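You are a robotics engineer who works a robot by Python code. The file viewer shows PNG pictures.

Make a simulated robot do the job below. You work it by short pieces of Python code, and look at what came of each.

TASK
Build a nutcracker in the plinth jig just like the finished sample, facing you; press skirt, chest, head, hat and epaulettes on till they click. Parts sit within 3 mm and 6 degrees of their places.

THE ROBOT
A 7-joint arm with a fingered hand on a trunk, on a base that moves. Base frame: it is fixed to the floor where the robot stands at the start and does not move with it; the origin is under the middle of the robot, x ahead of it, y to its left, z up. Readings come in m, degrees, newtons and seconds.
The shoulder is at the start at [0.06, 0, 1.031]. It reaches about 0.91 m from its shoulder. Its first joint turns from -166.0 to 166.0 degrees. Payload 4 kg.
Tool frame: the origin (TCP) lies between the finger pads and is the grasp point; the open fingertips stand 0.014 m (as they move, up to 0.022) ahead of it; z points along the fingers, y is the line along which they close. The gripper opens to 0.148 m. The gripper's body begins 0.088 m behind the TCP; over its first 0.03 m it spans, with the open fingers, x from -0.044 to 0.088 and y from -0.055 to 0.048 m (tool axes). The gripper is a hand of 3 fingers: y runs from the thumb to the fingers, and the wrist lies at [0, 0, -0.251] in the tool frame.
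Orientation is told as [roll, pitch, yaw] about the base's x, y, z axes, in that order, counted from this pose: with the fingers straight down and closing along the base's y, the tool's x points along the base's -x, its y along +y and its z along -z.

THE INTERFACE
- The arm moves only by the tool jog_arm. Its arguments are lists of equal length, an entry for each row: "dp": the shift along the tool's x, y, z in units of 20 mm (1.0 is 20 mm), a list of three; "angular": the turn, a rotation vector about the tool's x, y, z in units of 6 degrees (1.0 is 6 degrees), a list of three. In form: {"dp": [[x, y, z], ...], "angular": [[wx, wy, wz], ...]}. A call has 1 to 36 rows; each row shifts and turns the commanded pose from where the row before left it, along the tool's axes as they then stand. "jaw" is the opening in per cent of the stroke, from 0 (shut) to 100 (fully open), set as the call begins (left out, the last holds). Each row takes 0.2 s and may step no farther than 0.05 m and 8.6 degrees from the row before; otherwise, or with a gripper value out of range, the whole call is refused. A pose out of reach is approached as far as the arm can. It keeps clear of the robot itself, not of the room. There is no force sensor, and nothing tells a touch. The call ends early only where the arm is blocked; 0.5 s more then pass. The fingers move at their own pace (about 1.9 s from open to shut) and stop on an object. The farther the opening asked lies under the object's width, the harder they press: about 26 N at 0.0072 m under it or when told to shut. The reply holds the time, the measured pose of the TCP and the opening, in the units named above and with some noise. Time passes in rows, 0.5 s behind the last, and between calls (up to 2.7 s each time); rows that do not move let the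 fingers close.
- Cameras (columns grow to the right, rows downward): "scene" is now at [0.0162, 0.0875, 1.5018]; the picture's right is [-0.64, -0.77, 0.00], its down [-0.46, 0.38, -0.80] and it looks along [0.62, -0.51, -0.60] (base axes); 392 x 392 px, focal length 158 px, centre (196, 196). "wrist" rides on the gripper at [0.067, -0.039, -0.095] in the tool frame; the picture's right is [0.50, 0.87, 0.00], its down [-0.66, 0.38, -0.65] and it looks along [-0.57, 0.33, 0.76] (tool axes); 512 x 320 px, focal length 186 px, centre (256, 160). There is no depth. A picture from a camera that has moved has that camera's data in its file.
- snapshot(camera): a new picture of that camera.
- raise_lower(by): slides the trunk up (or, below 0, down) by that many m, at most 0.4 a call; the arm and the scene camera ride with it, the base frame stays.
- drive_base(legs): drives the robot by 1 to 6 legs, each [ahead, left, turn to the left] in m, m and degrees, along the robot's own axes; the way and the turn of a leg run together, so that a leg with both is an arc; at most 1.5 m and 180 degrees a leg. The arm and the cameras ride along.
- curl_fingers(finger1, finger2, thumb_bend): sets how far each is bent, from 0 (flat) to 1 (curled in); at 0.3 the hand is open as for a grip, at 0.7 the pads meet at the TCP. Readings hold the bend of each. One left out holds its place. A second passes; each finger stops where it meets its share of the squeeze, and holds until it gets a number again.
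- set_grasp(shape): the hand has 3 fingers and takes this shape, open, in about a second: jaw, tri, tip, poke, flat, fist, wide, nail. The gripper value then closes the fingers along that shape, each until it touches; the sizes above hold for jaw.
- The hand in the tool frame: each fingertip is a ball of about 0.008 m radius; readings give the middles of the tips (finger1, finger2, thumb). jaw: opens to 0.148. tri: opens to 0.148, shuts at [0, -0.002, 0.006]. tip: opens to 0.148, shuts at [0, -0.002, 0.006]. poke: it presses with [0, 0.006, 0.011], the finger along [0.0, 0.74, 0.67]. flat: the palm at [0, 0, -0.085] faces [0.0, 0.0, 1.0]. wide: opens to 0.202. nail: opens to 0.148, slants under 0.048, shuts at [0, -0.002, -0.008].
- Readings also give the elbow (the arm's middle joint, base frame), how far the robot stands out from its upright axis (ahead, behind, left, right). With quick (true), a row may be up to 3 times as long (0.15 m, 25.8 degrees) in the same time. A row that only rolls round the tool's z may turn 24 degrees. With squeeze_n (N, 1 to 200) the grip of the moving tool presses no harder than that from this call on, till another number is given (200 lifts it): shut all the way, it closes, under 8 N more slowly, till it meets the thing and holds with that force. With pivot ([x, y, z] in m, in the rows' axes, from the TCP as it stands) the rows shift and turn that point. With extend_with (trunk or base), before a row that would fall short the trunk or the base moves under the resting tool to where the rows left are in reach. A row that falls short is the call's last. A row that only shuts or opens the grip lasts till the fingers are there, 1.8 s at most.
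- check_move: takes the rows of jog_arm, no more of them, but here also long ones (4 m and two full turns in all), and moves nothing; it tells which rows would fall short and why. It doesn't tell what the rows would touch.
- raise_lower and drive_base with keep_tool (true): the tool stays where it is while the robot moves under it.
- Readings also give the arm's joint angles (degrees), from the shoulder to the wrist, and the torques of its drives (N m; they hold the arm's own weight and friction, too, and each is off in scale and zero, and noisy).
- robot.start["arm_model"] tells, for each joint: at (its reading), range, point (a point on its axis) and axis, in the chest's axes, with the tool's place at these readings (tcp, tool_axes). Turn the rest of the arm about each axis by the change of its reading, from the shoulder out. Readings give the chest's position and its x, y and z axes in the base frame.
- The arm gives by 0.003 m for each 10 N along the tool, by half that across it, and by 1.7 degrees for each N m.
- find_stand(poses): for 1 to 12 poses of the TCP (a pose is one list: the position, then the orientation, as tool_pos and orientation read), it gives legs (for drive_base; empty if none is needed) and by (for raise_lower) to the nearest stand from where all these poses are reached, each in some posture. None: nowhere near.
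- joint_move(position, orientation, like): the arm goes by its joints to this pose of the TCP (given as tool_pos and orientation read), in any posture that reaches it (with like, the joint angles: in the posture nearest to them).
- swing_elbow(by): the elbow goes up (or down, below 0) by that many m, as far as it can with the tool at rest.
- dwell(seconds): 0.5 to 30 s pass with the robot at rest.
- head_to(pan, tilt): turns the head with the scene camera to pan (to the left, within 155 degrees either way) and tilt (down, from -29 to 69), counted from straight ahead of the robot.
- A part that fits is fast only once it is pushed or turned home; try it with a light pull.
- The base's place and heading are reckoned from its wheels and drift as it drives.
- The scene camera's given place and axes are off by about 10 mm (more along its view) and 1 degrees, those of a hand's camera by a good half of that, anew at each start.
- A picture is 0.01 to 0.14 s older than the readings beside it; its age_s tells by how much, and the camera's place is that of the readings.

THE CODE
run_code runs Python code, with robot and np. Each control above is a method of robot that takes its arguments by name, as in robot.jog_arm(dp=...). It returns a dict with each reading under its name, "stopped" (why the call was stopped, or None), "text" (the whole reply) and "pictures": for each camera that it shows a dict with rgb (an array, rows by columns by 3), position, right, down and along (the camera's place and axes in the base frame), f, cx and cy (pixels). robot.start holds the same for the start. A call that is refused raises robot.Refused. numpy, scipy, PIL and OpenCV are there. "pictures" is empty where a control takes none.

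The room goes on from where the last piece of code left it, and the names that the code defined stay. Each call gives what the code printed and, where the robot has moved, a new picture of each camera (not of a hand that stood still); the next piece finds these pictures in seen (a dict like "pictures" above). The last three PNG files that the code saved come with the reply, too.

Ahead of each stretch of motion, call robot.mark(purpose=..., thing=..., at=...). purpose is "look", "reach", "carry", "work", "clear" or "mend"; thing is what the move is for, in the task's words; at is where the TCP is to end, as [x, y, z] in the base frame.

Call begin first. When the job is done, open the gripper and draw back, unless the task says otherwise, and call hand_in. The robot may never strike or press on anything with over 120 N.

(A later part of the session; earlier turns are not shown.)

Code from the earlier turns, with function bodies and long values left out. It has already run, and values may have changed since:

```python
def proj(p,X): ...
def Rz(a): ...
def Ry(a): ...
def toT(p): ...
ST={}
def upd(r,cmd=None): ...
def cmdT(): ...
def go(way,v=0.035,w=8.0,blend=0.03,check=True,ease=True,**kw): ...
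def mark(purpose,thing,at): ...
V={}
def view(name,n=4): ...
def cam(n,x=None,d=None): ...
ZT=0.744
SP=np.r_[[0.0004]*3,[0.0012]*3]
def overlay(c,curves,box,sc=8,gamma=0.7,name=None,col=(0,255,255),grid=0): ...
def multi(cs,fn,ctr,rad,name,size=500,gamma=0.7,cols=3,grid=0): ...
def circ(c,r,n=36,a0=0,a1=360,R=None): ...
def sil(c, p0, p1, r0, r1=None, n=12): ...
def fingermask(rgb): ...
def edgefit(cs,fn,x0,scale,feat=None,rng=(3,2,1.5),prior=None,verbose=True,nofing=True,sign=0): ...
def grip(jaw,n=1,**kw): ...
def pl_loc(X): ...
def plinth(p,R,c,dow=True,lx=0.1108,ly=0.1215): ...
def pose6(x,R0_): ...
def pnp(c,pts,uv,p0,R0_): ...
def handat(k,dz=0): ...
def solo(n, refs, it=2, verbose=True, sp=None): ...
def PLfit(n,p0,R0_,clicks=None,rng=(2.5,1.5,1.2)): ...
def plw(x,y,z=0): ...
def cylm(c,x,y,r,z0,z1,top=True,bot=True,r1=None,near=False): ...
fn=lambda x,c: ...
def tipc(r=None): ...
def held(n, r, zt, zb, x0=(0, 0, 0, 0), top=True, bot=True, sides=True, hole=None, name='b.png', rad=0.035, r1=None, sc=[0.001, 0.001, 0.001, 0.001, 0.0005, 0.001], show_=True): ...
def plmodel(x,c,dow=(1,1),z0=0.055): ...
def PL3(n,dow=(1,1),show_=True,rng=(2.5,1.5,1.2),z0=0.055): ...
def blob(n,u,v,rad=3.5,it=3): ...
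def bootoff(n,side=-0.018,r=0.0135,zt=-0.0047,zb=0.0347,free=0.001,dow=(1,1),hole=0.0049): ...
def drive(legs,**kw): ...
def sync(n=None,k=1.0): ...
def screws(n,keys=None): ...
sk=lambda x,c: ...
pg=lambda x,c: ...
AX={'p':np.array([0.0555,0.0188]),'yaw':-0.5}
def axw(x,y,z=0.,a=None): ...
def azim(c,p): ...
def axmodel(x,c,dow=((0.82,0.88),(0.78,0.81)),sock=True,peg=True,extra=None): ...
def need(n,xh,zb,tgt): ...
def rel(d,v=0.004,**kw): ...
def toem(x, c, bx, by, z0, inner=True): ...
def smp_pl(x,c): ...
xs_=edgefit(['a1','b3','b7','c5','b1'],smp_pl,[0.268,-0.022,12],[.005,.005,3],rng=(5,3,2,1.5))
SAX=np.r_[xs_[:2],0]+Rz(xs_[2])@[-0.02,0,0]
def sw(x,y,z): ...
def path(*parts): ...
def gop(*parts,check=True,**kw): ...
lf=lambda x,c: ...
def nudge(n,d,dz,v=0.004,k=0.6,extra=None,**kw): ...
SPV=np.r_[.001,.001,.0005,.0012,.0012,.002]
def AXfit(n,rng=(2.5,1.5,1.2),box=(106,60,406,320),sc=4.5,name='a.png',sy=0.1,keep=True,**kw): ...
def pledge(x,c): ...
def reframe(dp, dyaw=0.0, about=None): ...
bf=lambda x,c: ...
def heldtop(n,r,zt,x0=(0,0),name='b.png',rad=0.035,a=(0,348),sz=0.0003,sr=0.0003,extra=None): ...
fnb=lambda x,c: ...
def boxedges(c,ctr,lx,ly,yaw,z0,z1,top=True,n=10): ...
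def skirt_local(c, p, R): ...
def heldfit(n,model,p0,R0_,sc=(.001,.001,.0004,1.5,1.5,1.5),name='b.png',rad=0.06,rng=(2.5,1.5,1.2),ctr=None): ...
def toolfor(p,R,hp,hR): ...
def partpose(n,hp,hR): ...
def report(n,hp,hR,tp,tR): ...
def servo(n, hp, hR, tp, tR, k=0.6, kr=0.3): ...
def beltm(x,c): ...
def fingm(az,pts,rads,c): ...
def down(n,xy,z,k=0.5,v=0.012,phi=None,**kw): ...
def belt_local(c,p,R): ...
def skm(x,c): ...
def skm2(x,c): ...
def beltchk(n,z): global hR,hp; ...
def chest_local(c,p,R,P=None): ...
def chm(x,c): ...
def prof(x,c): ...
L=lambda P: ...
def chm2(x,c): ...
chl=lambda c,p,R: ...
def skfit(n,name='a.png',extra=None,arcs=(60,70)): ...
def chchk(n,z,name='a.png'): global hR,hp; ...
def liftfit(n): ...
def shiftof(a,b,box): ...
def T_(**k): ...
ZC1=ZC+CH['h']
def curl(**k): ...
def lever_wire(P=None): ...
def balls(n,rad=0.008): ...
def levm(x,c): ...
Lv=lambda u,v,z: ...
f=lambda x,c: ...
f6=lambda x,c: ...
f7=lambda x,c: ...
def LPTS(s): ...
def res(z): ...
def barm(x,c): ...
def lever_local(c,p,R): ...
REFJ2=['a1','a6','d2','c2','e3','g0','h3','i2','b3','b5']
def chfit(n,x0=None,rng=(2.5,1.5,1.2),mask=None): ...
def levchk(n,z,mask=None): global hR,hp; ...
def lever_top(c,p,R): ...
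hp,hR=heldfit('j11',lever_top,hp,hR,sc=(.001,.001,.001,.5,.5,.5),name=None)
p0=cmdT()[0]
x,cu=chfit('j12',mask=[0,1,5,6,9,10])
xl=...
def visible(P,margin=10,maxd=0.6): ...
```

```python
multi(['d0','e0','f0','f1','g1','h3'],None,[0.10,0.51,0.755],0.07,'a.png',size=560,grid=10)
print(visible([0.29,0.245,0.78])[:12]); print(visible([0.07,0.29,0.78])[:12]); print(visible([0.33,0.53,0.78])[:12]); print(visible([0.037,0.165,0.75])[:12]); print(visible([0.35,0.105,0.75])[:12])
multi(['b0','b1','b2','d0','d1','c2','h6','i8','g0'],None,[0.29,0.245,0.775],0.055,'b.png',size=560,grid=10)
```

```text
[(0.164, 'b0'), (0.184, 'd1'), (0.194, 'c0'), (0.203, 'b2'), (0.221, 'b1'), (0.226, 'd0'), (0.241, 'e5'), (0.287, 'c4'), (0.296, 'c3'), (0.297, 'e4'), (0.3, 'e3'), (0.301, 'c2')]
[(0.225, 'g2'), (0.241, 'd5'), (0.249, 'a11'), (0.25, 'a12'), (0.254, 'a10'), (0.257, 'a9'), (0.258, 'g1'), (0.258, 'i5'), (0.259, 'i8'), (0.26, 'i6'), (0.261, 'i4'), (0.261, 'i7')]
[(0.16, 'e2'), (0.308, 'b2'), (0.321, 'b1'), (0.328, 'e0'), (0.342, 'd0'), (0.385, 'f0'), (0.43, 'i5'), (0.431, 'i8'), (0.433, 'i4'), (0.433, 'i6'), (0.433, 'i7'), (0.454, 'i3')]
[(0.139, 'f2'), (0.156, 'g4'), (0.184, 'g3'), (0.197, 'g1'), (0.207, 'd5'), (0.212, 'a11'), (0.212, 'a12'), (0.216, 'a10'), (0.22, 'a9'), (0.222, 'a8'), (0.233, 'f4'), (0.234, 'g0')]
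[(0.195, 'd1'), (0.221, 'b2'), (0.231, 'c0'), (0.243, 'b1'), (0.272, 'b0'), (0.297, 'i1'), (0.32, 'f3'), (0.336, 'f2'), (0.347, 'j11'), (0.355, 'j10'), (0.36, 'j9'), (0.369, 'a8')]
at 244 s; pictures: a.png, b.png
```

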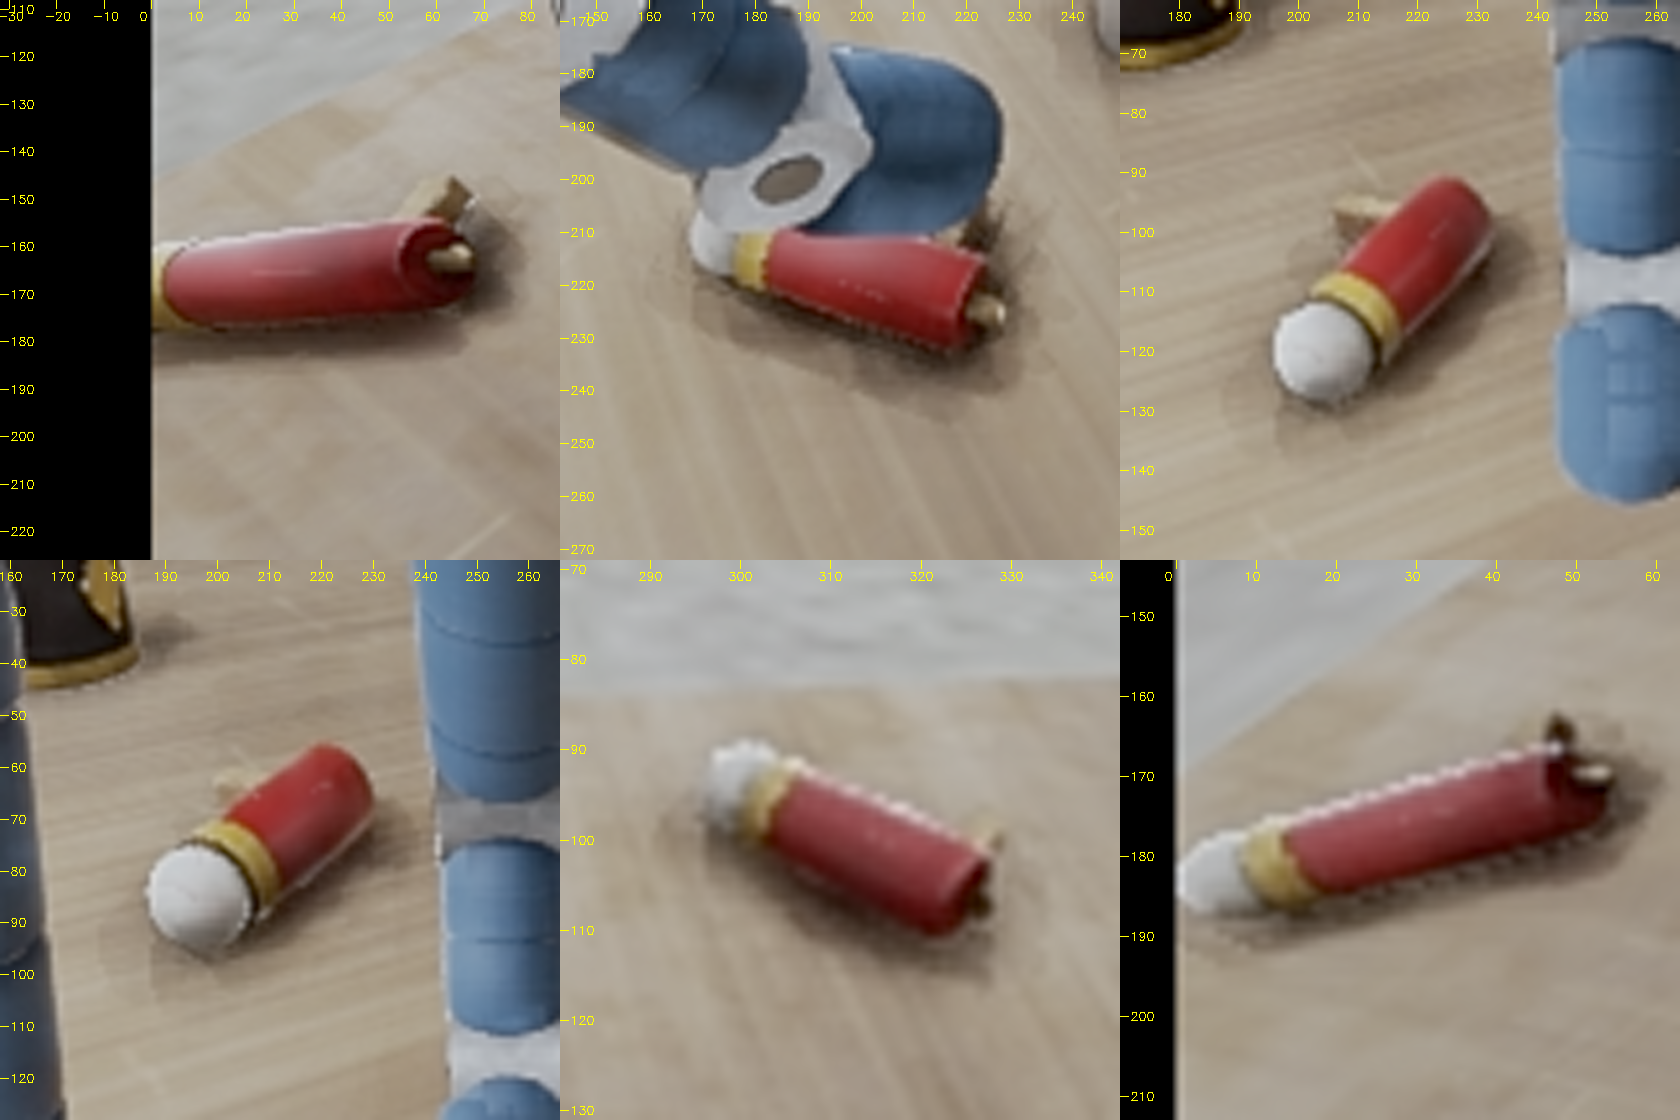

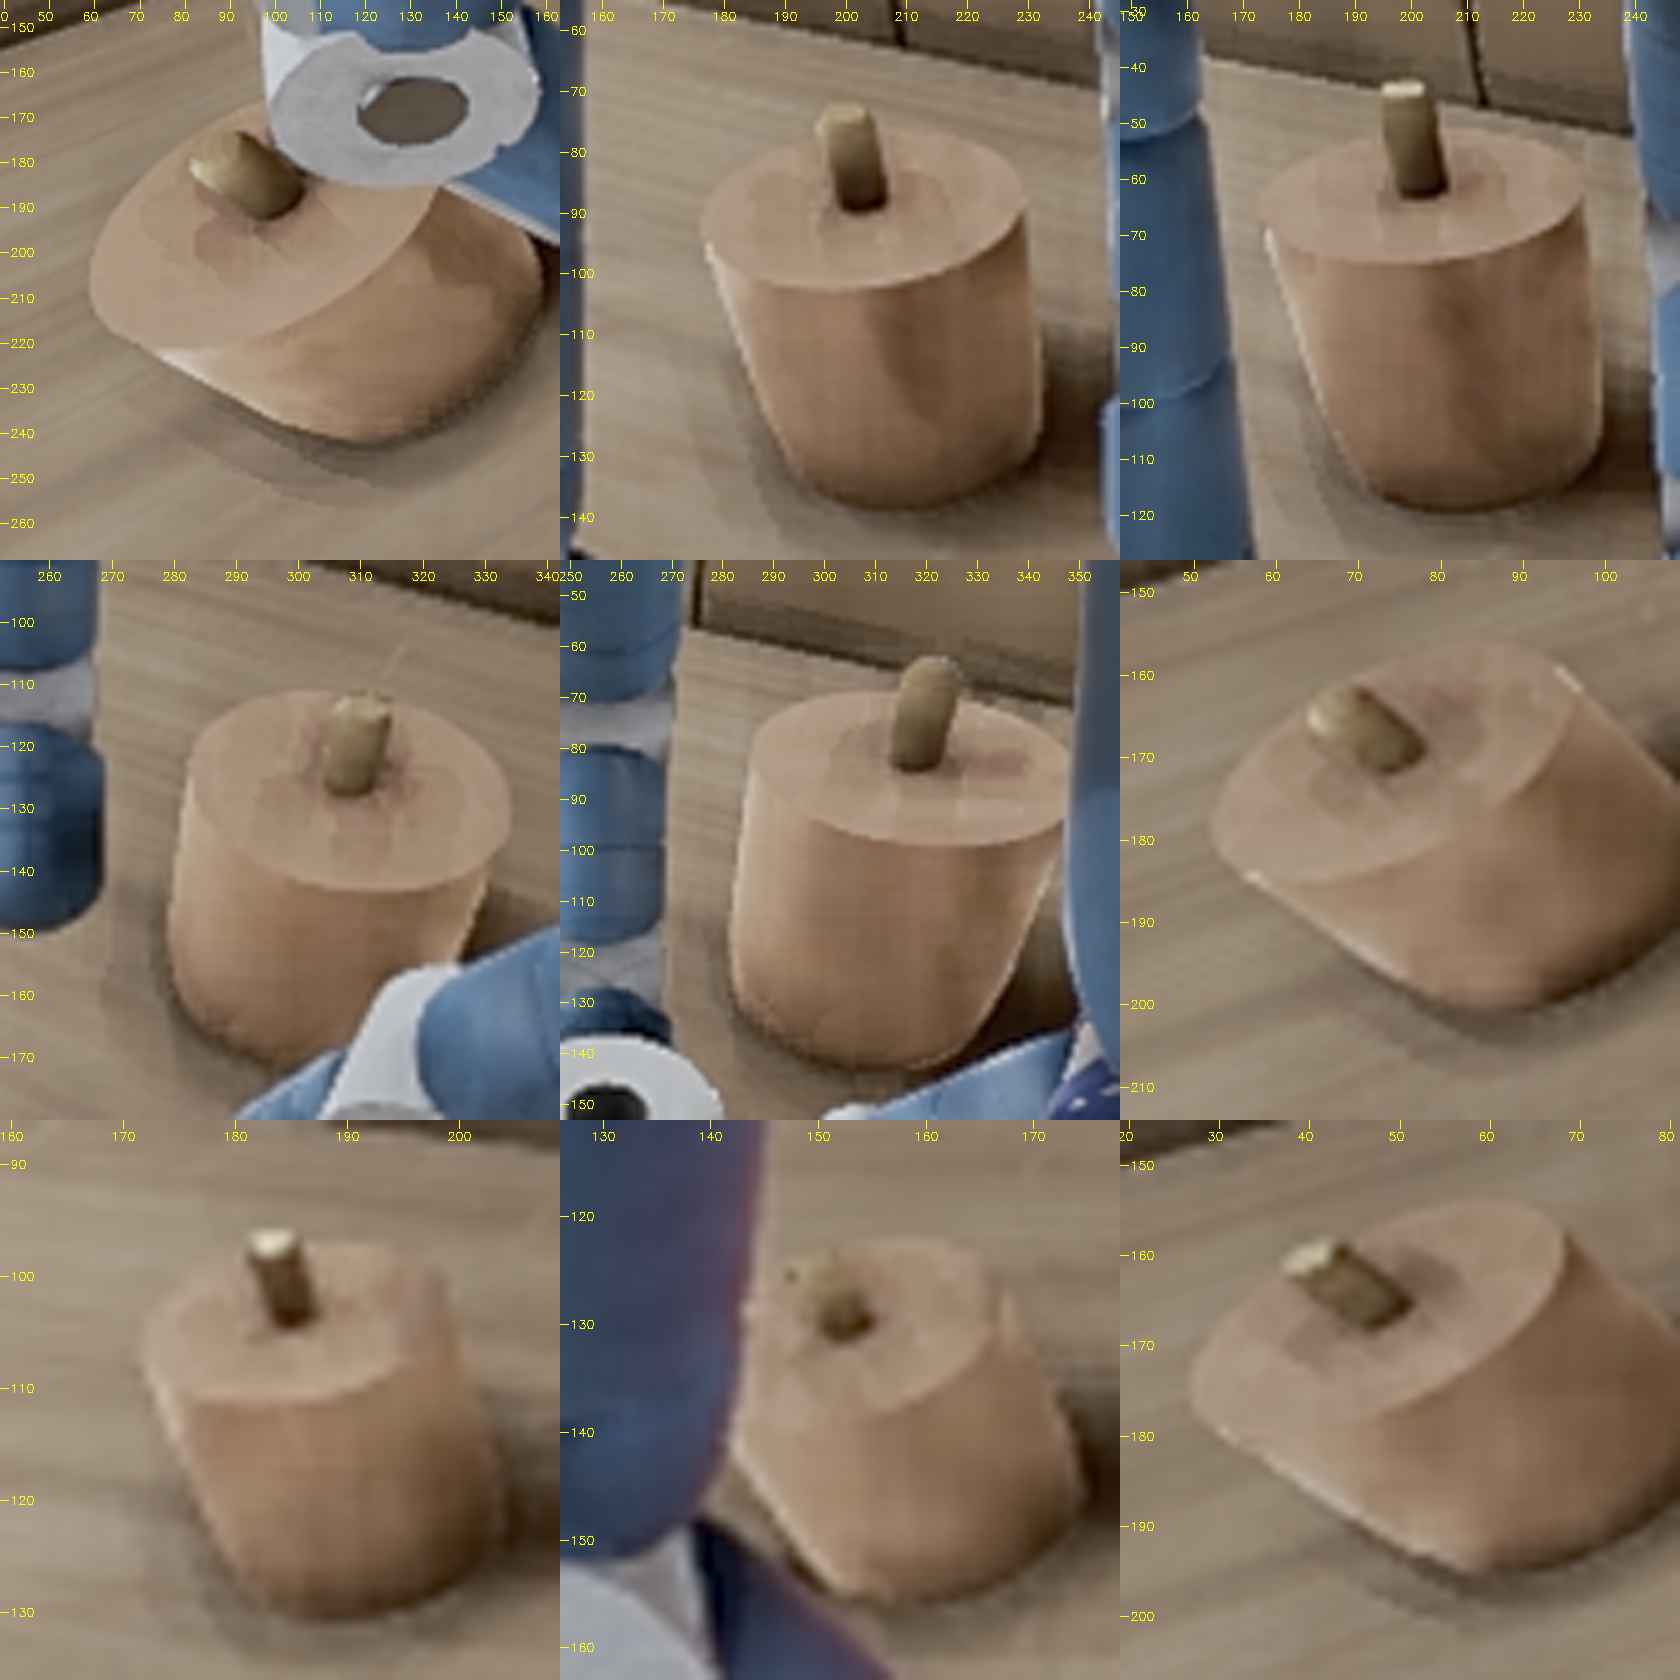

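```python
a1b=T_(f0=(204.5,120),f1=(196.5,85),g1=(300.5,94),h3=(5.5,182.5),e0=(174,211))
a1t=T_(d0=(66,163),e0=(226,225.5),h3=(53.5,170),g1=(327,107))
a1p=T_(d0=(65,150),f0=(207,97.5),f1=(201.5,64),g1=(327.5,100),h3=(48,164))
print(a1b,a1t,a1p); d=a1t[0]-a1b[0]; print(np.linalg.norm(d),np.degrees(np.arctan2(d[1],d[0]))); u=d/np.linalg.norm(d); q=a1p[0]-a1b[0]; print(q@u,q-u*(q@u))
xh=edgefit(['b1','b2','d0','d1','c2','h6'],lambda x,c:cylm(c,x[0],x[1],x[2],ZT,x[3],near=True,r1=x[4])+sil(c,[x[0],x[1],x[3]+0.002],[x[0],x[1],x[3]+0.014],x[5],n=6),[0.29,0.245,0.03,0.79,0.03,0.0045],[.003,.003,.002,.004,.002,.001],rng=(4,3,2,1.2))
print(T_(b1=(199.5,74),b2=(198.5,44),d0=(310.3,113.5),d1=(320.5,63.5),h6=(183.5,97)))
print(visible(sw(0,0,1.05),maxd=0.7))
multi(['a0','a1','h3','i2','j8','j12'],None,sw(0,0,1.0),0.13,'a.png',size=640,grid=10)
multi(['j3','j5','j7','i2','i4','h5','g5','j11','j9'],None,[0.355,-0.205,0.76],0.07,'b.png',size=560,grid=10)
```

```text
(array([0.0803, 0.5374, 0.7561]), np.float64(1.5)) (array([0.1275, 0.4792, 0.7541]), np.float64(1.1)) (array([0.1397, 0.5106, 0.752 ]), np.float64(2.0))
0.07487707581946038 -50.962116593822195
0.0582254262672701 [ 0.0227  0.0185 -0.0025]
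fit [0.2897 0.2422 0.0293 0.7908 0.0296 0.002 ] sd [0.0002 0.0001 0.0002 0.0001 0.0001 0.0001] rms 0.82
(array([0.2914, 0.2359, 0.8091]), np.float64(1.0))
[(0.215, 'j12'), (0.557, 'a0')]
at 244 s; pictures: a.png, b.png
```

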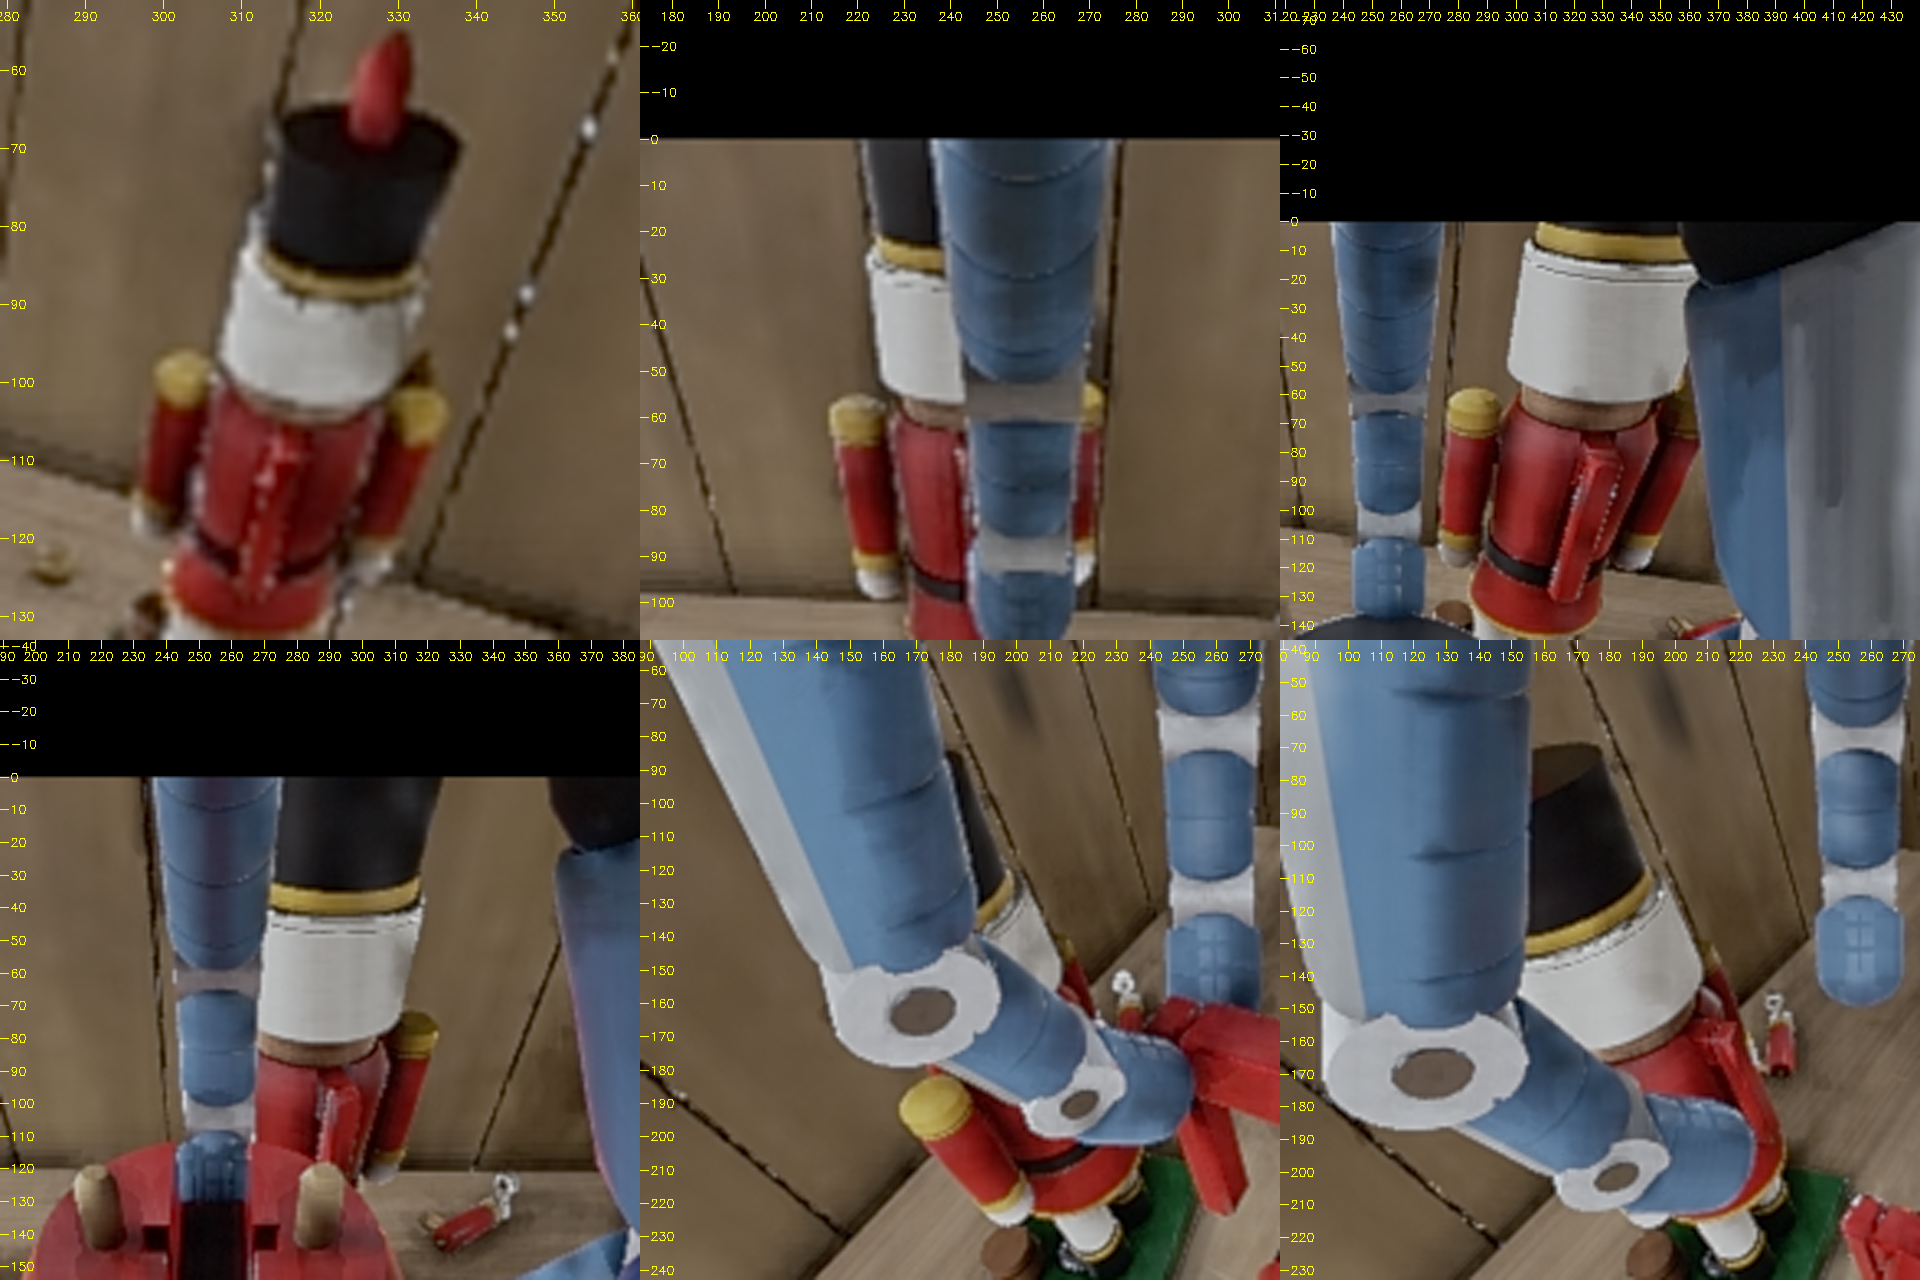

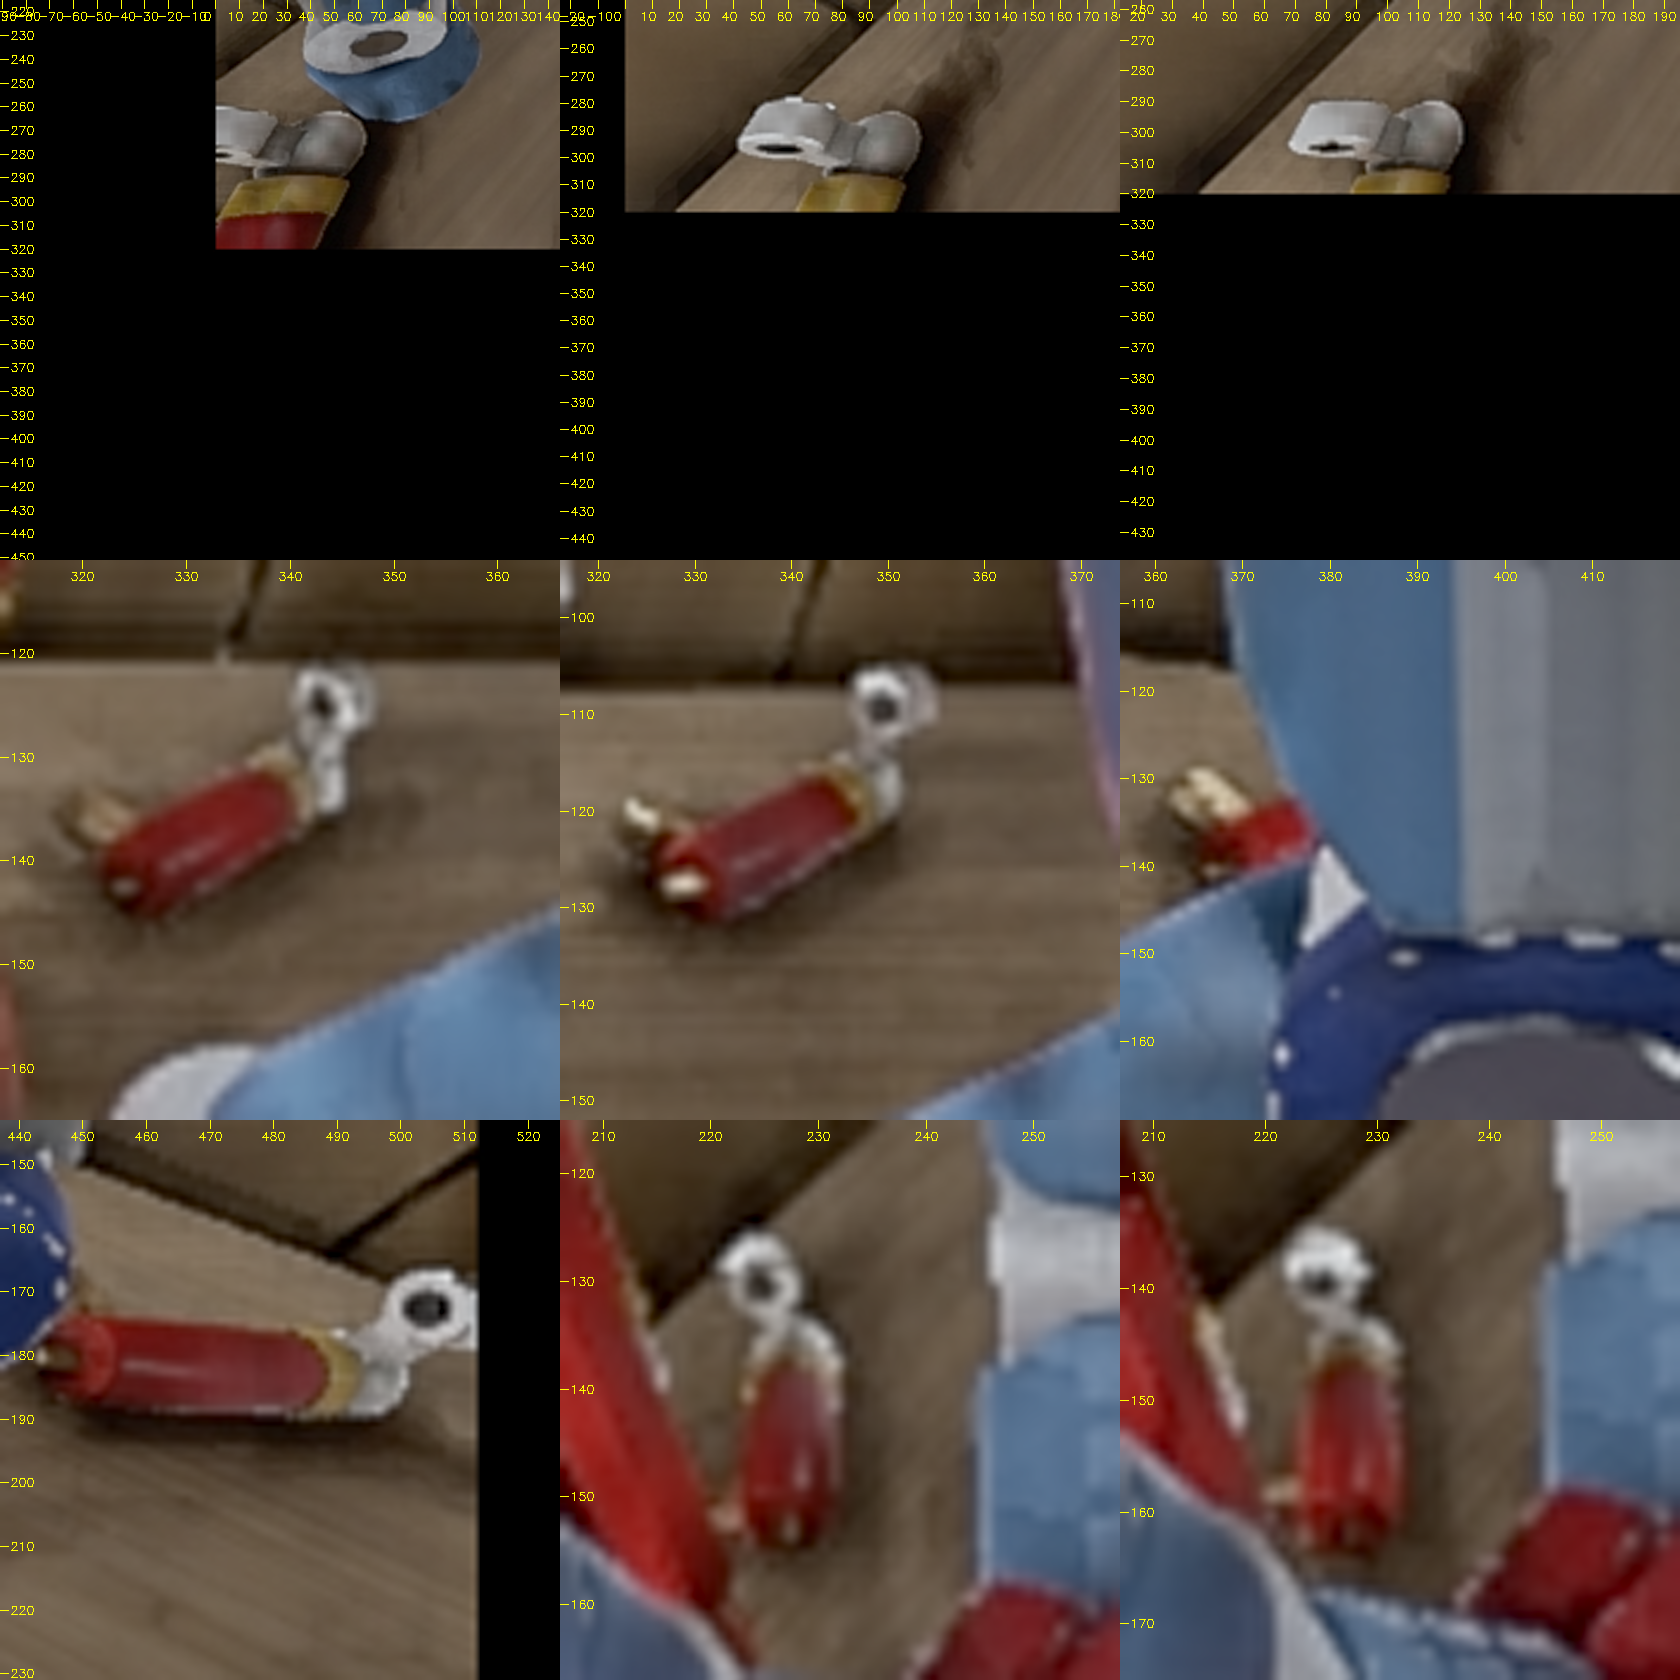

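```python
SL=lambda P:np.round(Rz(xs_[2]+180).T@(P-SAX)*1e3,1)
print(SAX,xs_)
for nm,k in dict(epL=dict(h3=(284,59),h5=(289,35.5),i4=(0,0),j8=(177,185),a1=(220,56),a0=(302.3,96.8)),epR=dict(a0=(332.5,101.5),i2=(317,73),a1=(270,53.5)),
   ballL=dict(h3=(278.3,113.5),h5=(282.3,100),a1=(224.5,94),a0=(298.5,117))).items():
    k.pop('i4',None); P,e=T_(**k); print(nm,SL(P),e)
def upm(x,c):
    a=azim(c,SAX); S=lambda z:np.r_[x[9:11],z]
    return [circ(S(x[0]),x[1],16,a-70,a+70),circ(S(x[2]),x[1],16,a-70,a+70)]+sil(c,S(x[0]+0.003),S(x[2]-0.003),x[1])+[circ(S(x[3]),x[4],16,a-70,a+70)]+sil(c,S(x[3]+0.003),S(x[5]-0.003),x[4],x[6])+[circ(S(x[5]),x[6],24,0,345)]+[circ(S(x[7]),x[8],16,a-70,a+70)]
x0=[0.977,0.037,1.018,1.027,0.033,1.075,0.034,0.966,0.0296,*SAX[:2]]
xu=edgefit(['a0','h3','i2','j12','i3'],upm,x0,[.004,.002,.004,.004,.002,.006,.003,.002,.001,.002,.002],rng=(4,3,2,1.2))
multi(['a0','h3','i2','j12'],lambda c:upm(xu,c),sw(0,0,1.02),0.1,'a.png',size=700,grid=10,cols=2)
a2t=T_(i4=(326.8,127.6),g5=(443.5,180.5),j11=(227.5,153.5),j12=(232.5,169.5),a2=(43,213)); a2p=T_(i4=(323.5,120),i2=(319.5,135),h5=(363.5,131),j9=(220,158.5))
a2b=T_(j0=(97,288),j2=(74,279),j5=(97.5,294),g5=(494,182.5)); a2r=T_(i4=(349.5,109.3),i2=(343,125),g5=(504,172.5),j11=(224.5,130.3),j5=(57,296.5),j2=(34,284.8))
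print(a2t,a2p,a2b,a2r); d=a2t[0]-a2b[0]; print(np.linalg.norm(d),np.degrees(np.arctan2(d[1],d[0]))); u=d/np.linalg.norm(d)
for P in (a2p[0],a2r[0]): q=P-a2b[0]; print(q@u,q-u*(q@u))
multi(['b1','b2','d0','d1','c2','h6','c0','b0'],lambda c:cylm(c,xh[0],xh[1],xh[2],ZT,xh[3],near=True),[0.29,0.24,0.775],0.055,'b.png',size=450,grid=10,cols=4)
```

```text
[ 0.2489 -0.0238  0.    ] [ 0.2684 -0.0195 12.5626]
epL [  9.2 -48.8 976.4] 2.1
epR [  2.3  50.3 973.5] 2.0
ballL [ -3.9 -49.1 888.2] 0.8
fit [ 0.9748  0.0358  1.0199  1.0235  0.0313  1.072   0.0326  0.9682  0.0277  0.2491 -0.0248] sd [0.0002 0.0001 0.0001 0.0001 0.0002 0.0002 0.0002 0.0003 0.0003 0.0003 0.0001] rms 0.55
(array([ 0.3364, -0.1585,  0.7597]), np.float64(1.2)) (array([ 0.3467, -0.1474,  0.7766]), np.float64(1.1)) (array([ 0.383 , -0.2247,  0.7556]), np.float64(1.6)) (array([ 0.3816, -0.2173,  0.7825]), np.float64(0.7))
0.08110936761101782 125.14604117712071
0.08507166391385237 [0.0126 0.0078 0.0168]
0.008282575864692124 [0.0033 0.0007 0.0265]
at 244 s; pictures: a.png, b.png
```

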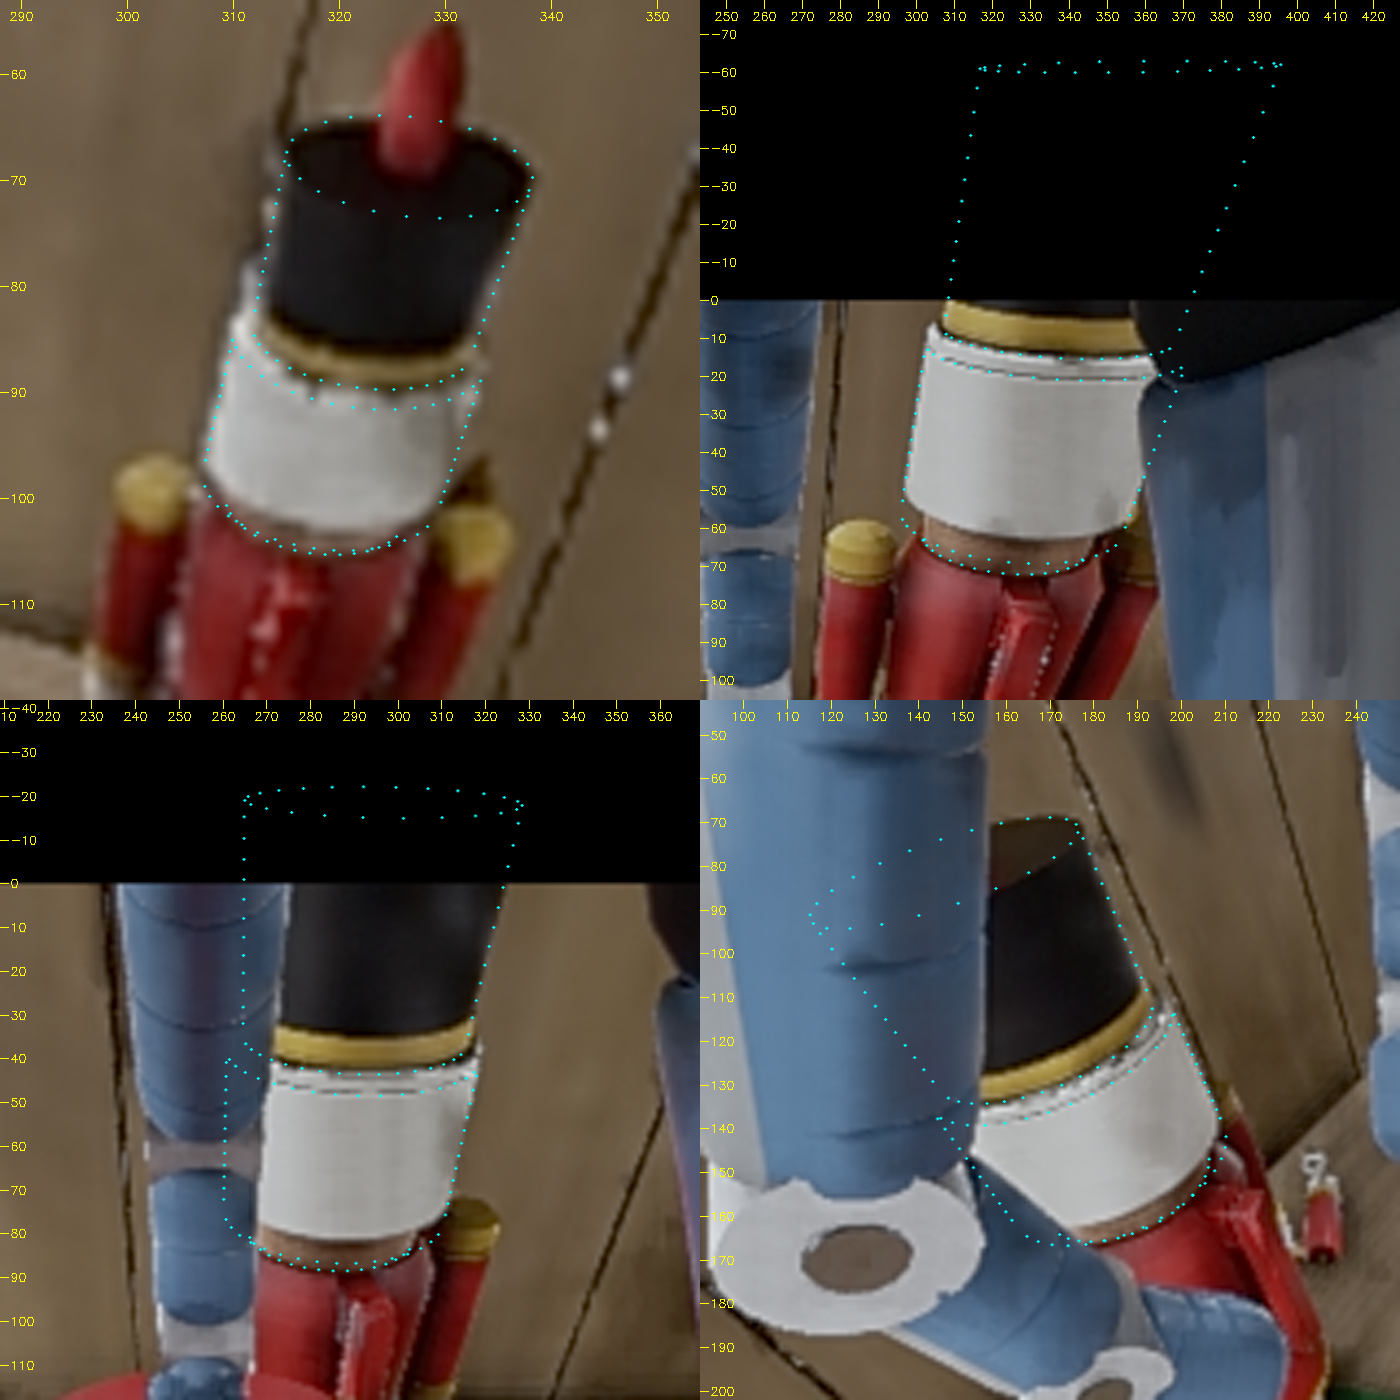

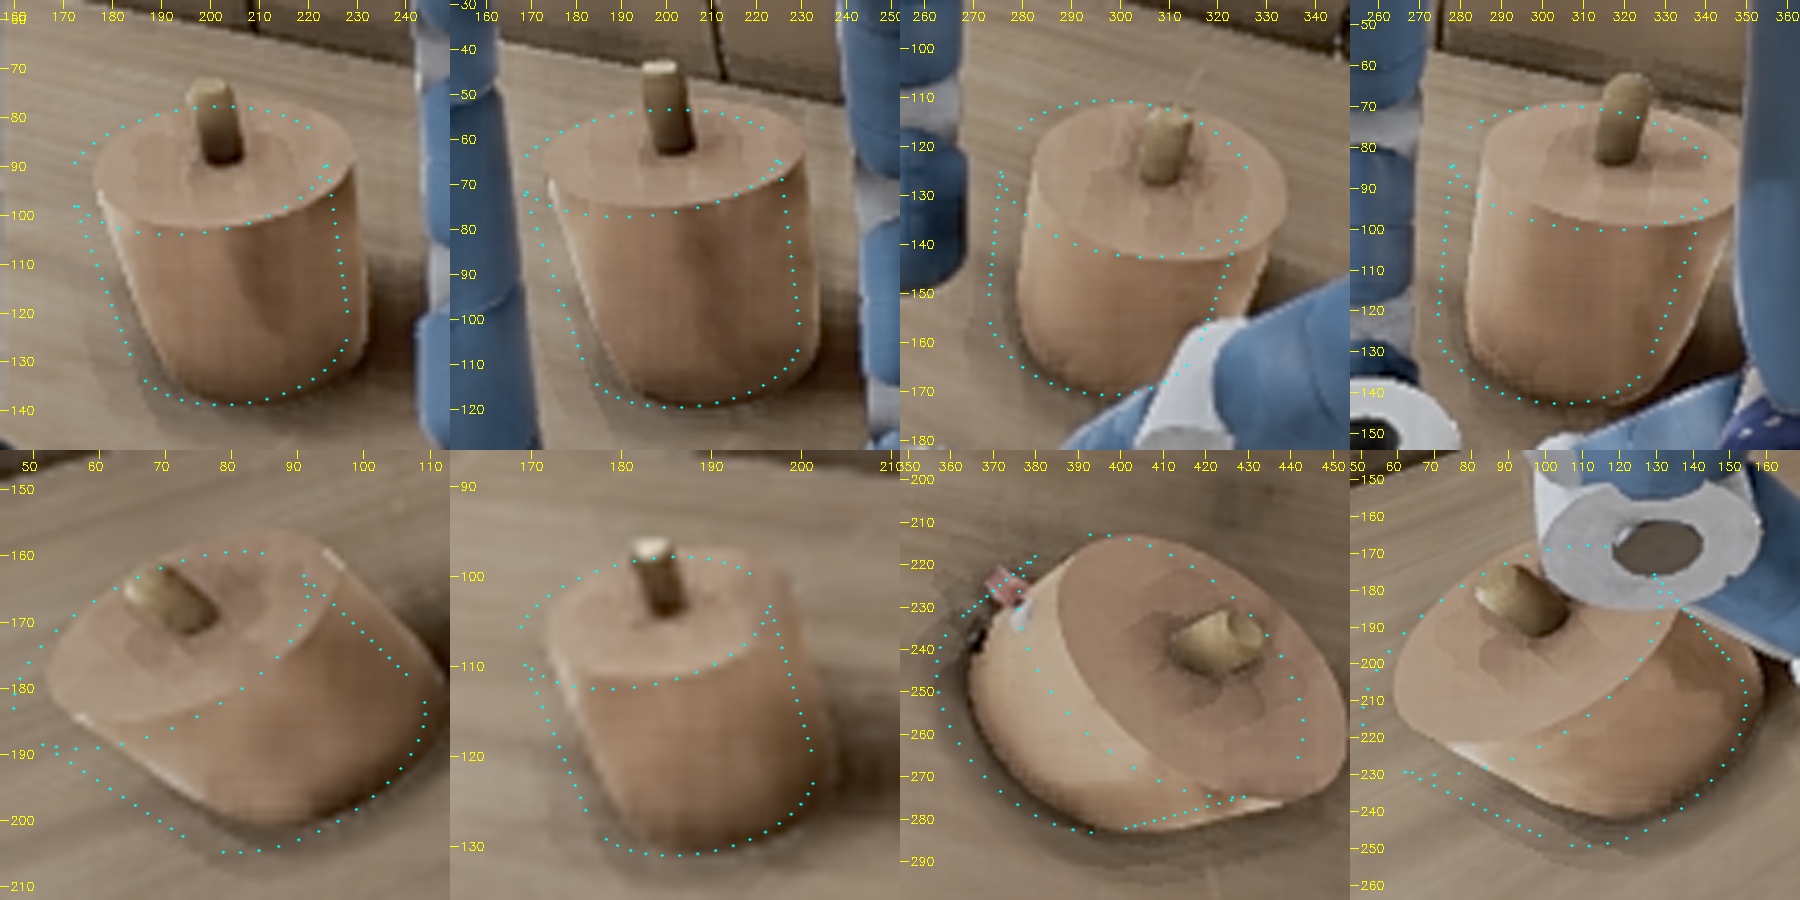

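```python
AX['p']=np.array([0.0567,0.0183]); AX['yaw']=0.75
xh=edgefit(['b1','b2','d0','d1','c2','h6','c0'],lambda x,c:cylm(c,x[0],x[1],x[2],ZT,x[3],near=True,r1=x[4])+sil(c,[x[0],x[1],x[3]+0.002],[x[0],x[1],x[3]+0.014],x[5],n=6),[0.2914,0.236,0.028,0.791,0.029,0.0045],[.003,.003,.002,.004,.002,.001],rng=(3,2,1.2))
mark('reach','head',[xh[0],xh[1],0.775])
print(toT(np.array(ST['r']['chest position'])))
drive([[0,0.2675,0]])
r=robot.set_grasp(shape='jaw'); upd(r,(ST['cp'],ST['cR']))
view('k0'); V['k0']['d']=np.zeros(6); solo('k0',['a1','d0','e0','g1','c2','g0','i2','b0'],sp=np.array([.01,.01,.002,.003,.003,.01]))
print(SPV,SP)
```

```text
fit [0.2904 0.235  0.028  0.7935 0.0292 0.0048] sd [0.0001 0.     0.0001 0.0001 0.0001 0.0001] rms 0.74
[-0.3203 -0.063   1.1124]
t 246.0 T [0.0913 0.2909 1.0379] rpy [ 11.7   0.2 -88.9] phi -58.9 err mm [-0.2  2.  -0.8] deg [ 0.03 -0.3   0.08] w 0.0981 stop None
  q [-67.1, -1.9, -51.3, 128.1, -6.4, 41.9, 19.1] tau [-0.2, -5.89, 0.0, -5.9, 0.04, -0.33, -0.06] bend [0.57, 0.57, 0.34]
  chest [-0.3186  0.2085  1.1124] heading 0.1
k0 mount [ 0.0687 -0.0389 -0.0965] [-36.93 -21.35  57.26] | vs cmd [ 0.0708 -0.0399 -0.0955] [-37.19 -21.14  57.27]
k0 matches [('a1', 55), ('d0', 79), ('e0', 50), ('g1', 57), ('c2', 67), ('g0', 60), ('i2', 34), ('b0', 51)] d [ 0.7  -3.74  0.21] [-0.06  0.17 -0.35] rms 0.37 pose [0.0917 0.2883 1.0387]
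[0.001  0.001  0.0005 0.0012 0.0012 0.002 ] [0.0004 0.0004 0.0004 0.0012 0.0012 0.0012]
at 247 s; pictures: scene, wrist
```

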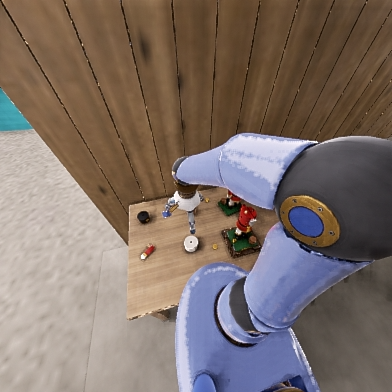

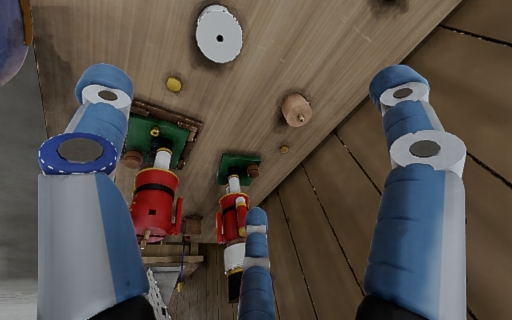

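```python
reframe(np.array([0.0008,-0.0028]),-0.28)
go([([0.22,0.255,0.93],-105),([0.2904,0.235,0.845],-130)],v=0.035,w=8,blend=0.04,jaw=55)
view('k1'); solo('k1',['k0','b0','d0','c0','c2','e0','b1','g0'],sp=SPV)
overlay(cam('k1'),cylm(cam('k1'),xh[0],xh[1],0.028,ZT,xh[3],near=True,r1=xh[4]),(0,0,512,320),3,name='a.png',grid=20)
multi(['k1'],None,[xh[0],xh[1],0.78],0.045,'b.png',size=1000,grid=10)
```

```text
t 249.7 T [0.29   0.2369 0.8439] rpy [   0.1    0.2 -160. ] phi -130.0 err mm [-0.4  1.9 -1.1] deg [-0.03 -0.22  0.03] w 0.081 stop None
  q [-29.6, 61.2, -44.1, 81.2, 46.9, 56.6, 44.0] tau [-0.11, -24.53, -3.36, -4.51, 0.07, 0.1, -0.06] bend [0.48, 0.48, 0.48]
k1 mount [ 0.0673 -0.0391 -0.0961] [-36.96 -21.36  57.28] | vs cmd [ 0.0672 -0.0413 -0.0952] [-36.95 -21.12  57.33]
k1 matches [('k0', 79), ('b0', 26), ('d0', 38), ('c0', 23), ('c2', 35), ('e0', 24), ('b1', 19), ('g0', 39)] d [-1.42 -1.08  0.32] [0.02 0.05 0.01] rms 0.4 pose [0.2886 0.2361 0.8447]
at 250 s; pictures: scene, wrist, a.png, b.png
```

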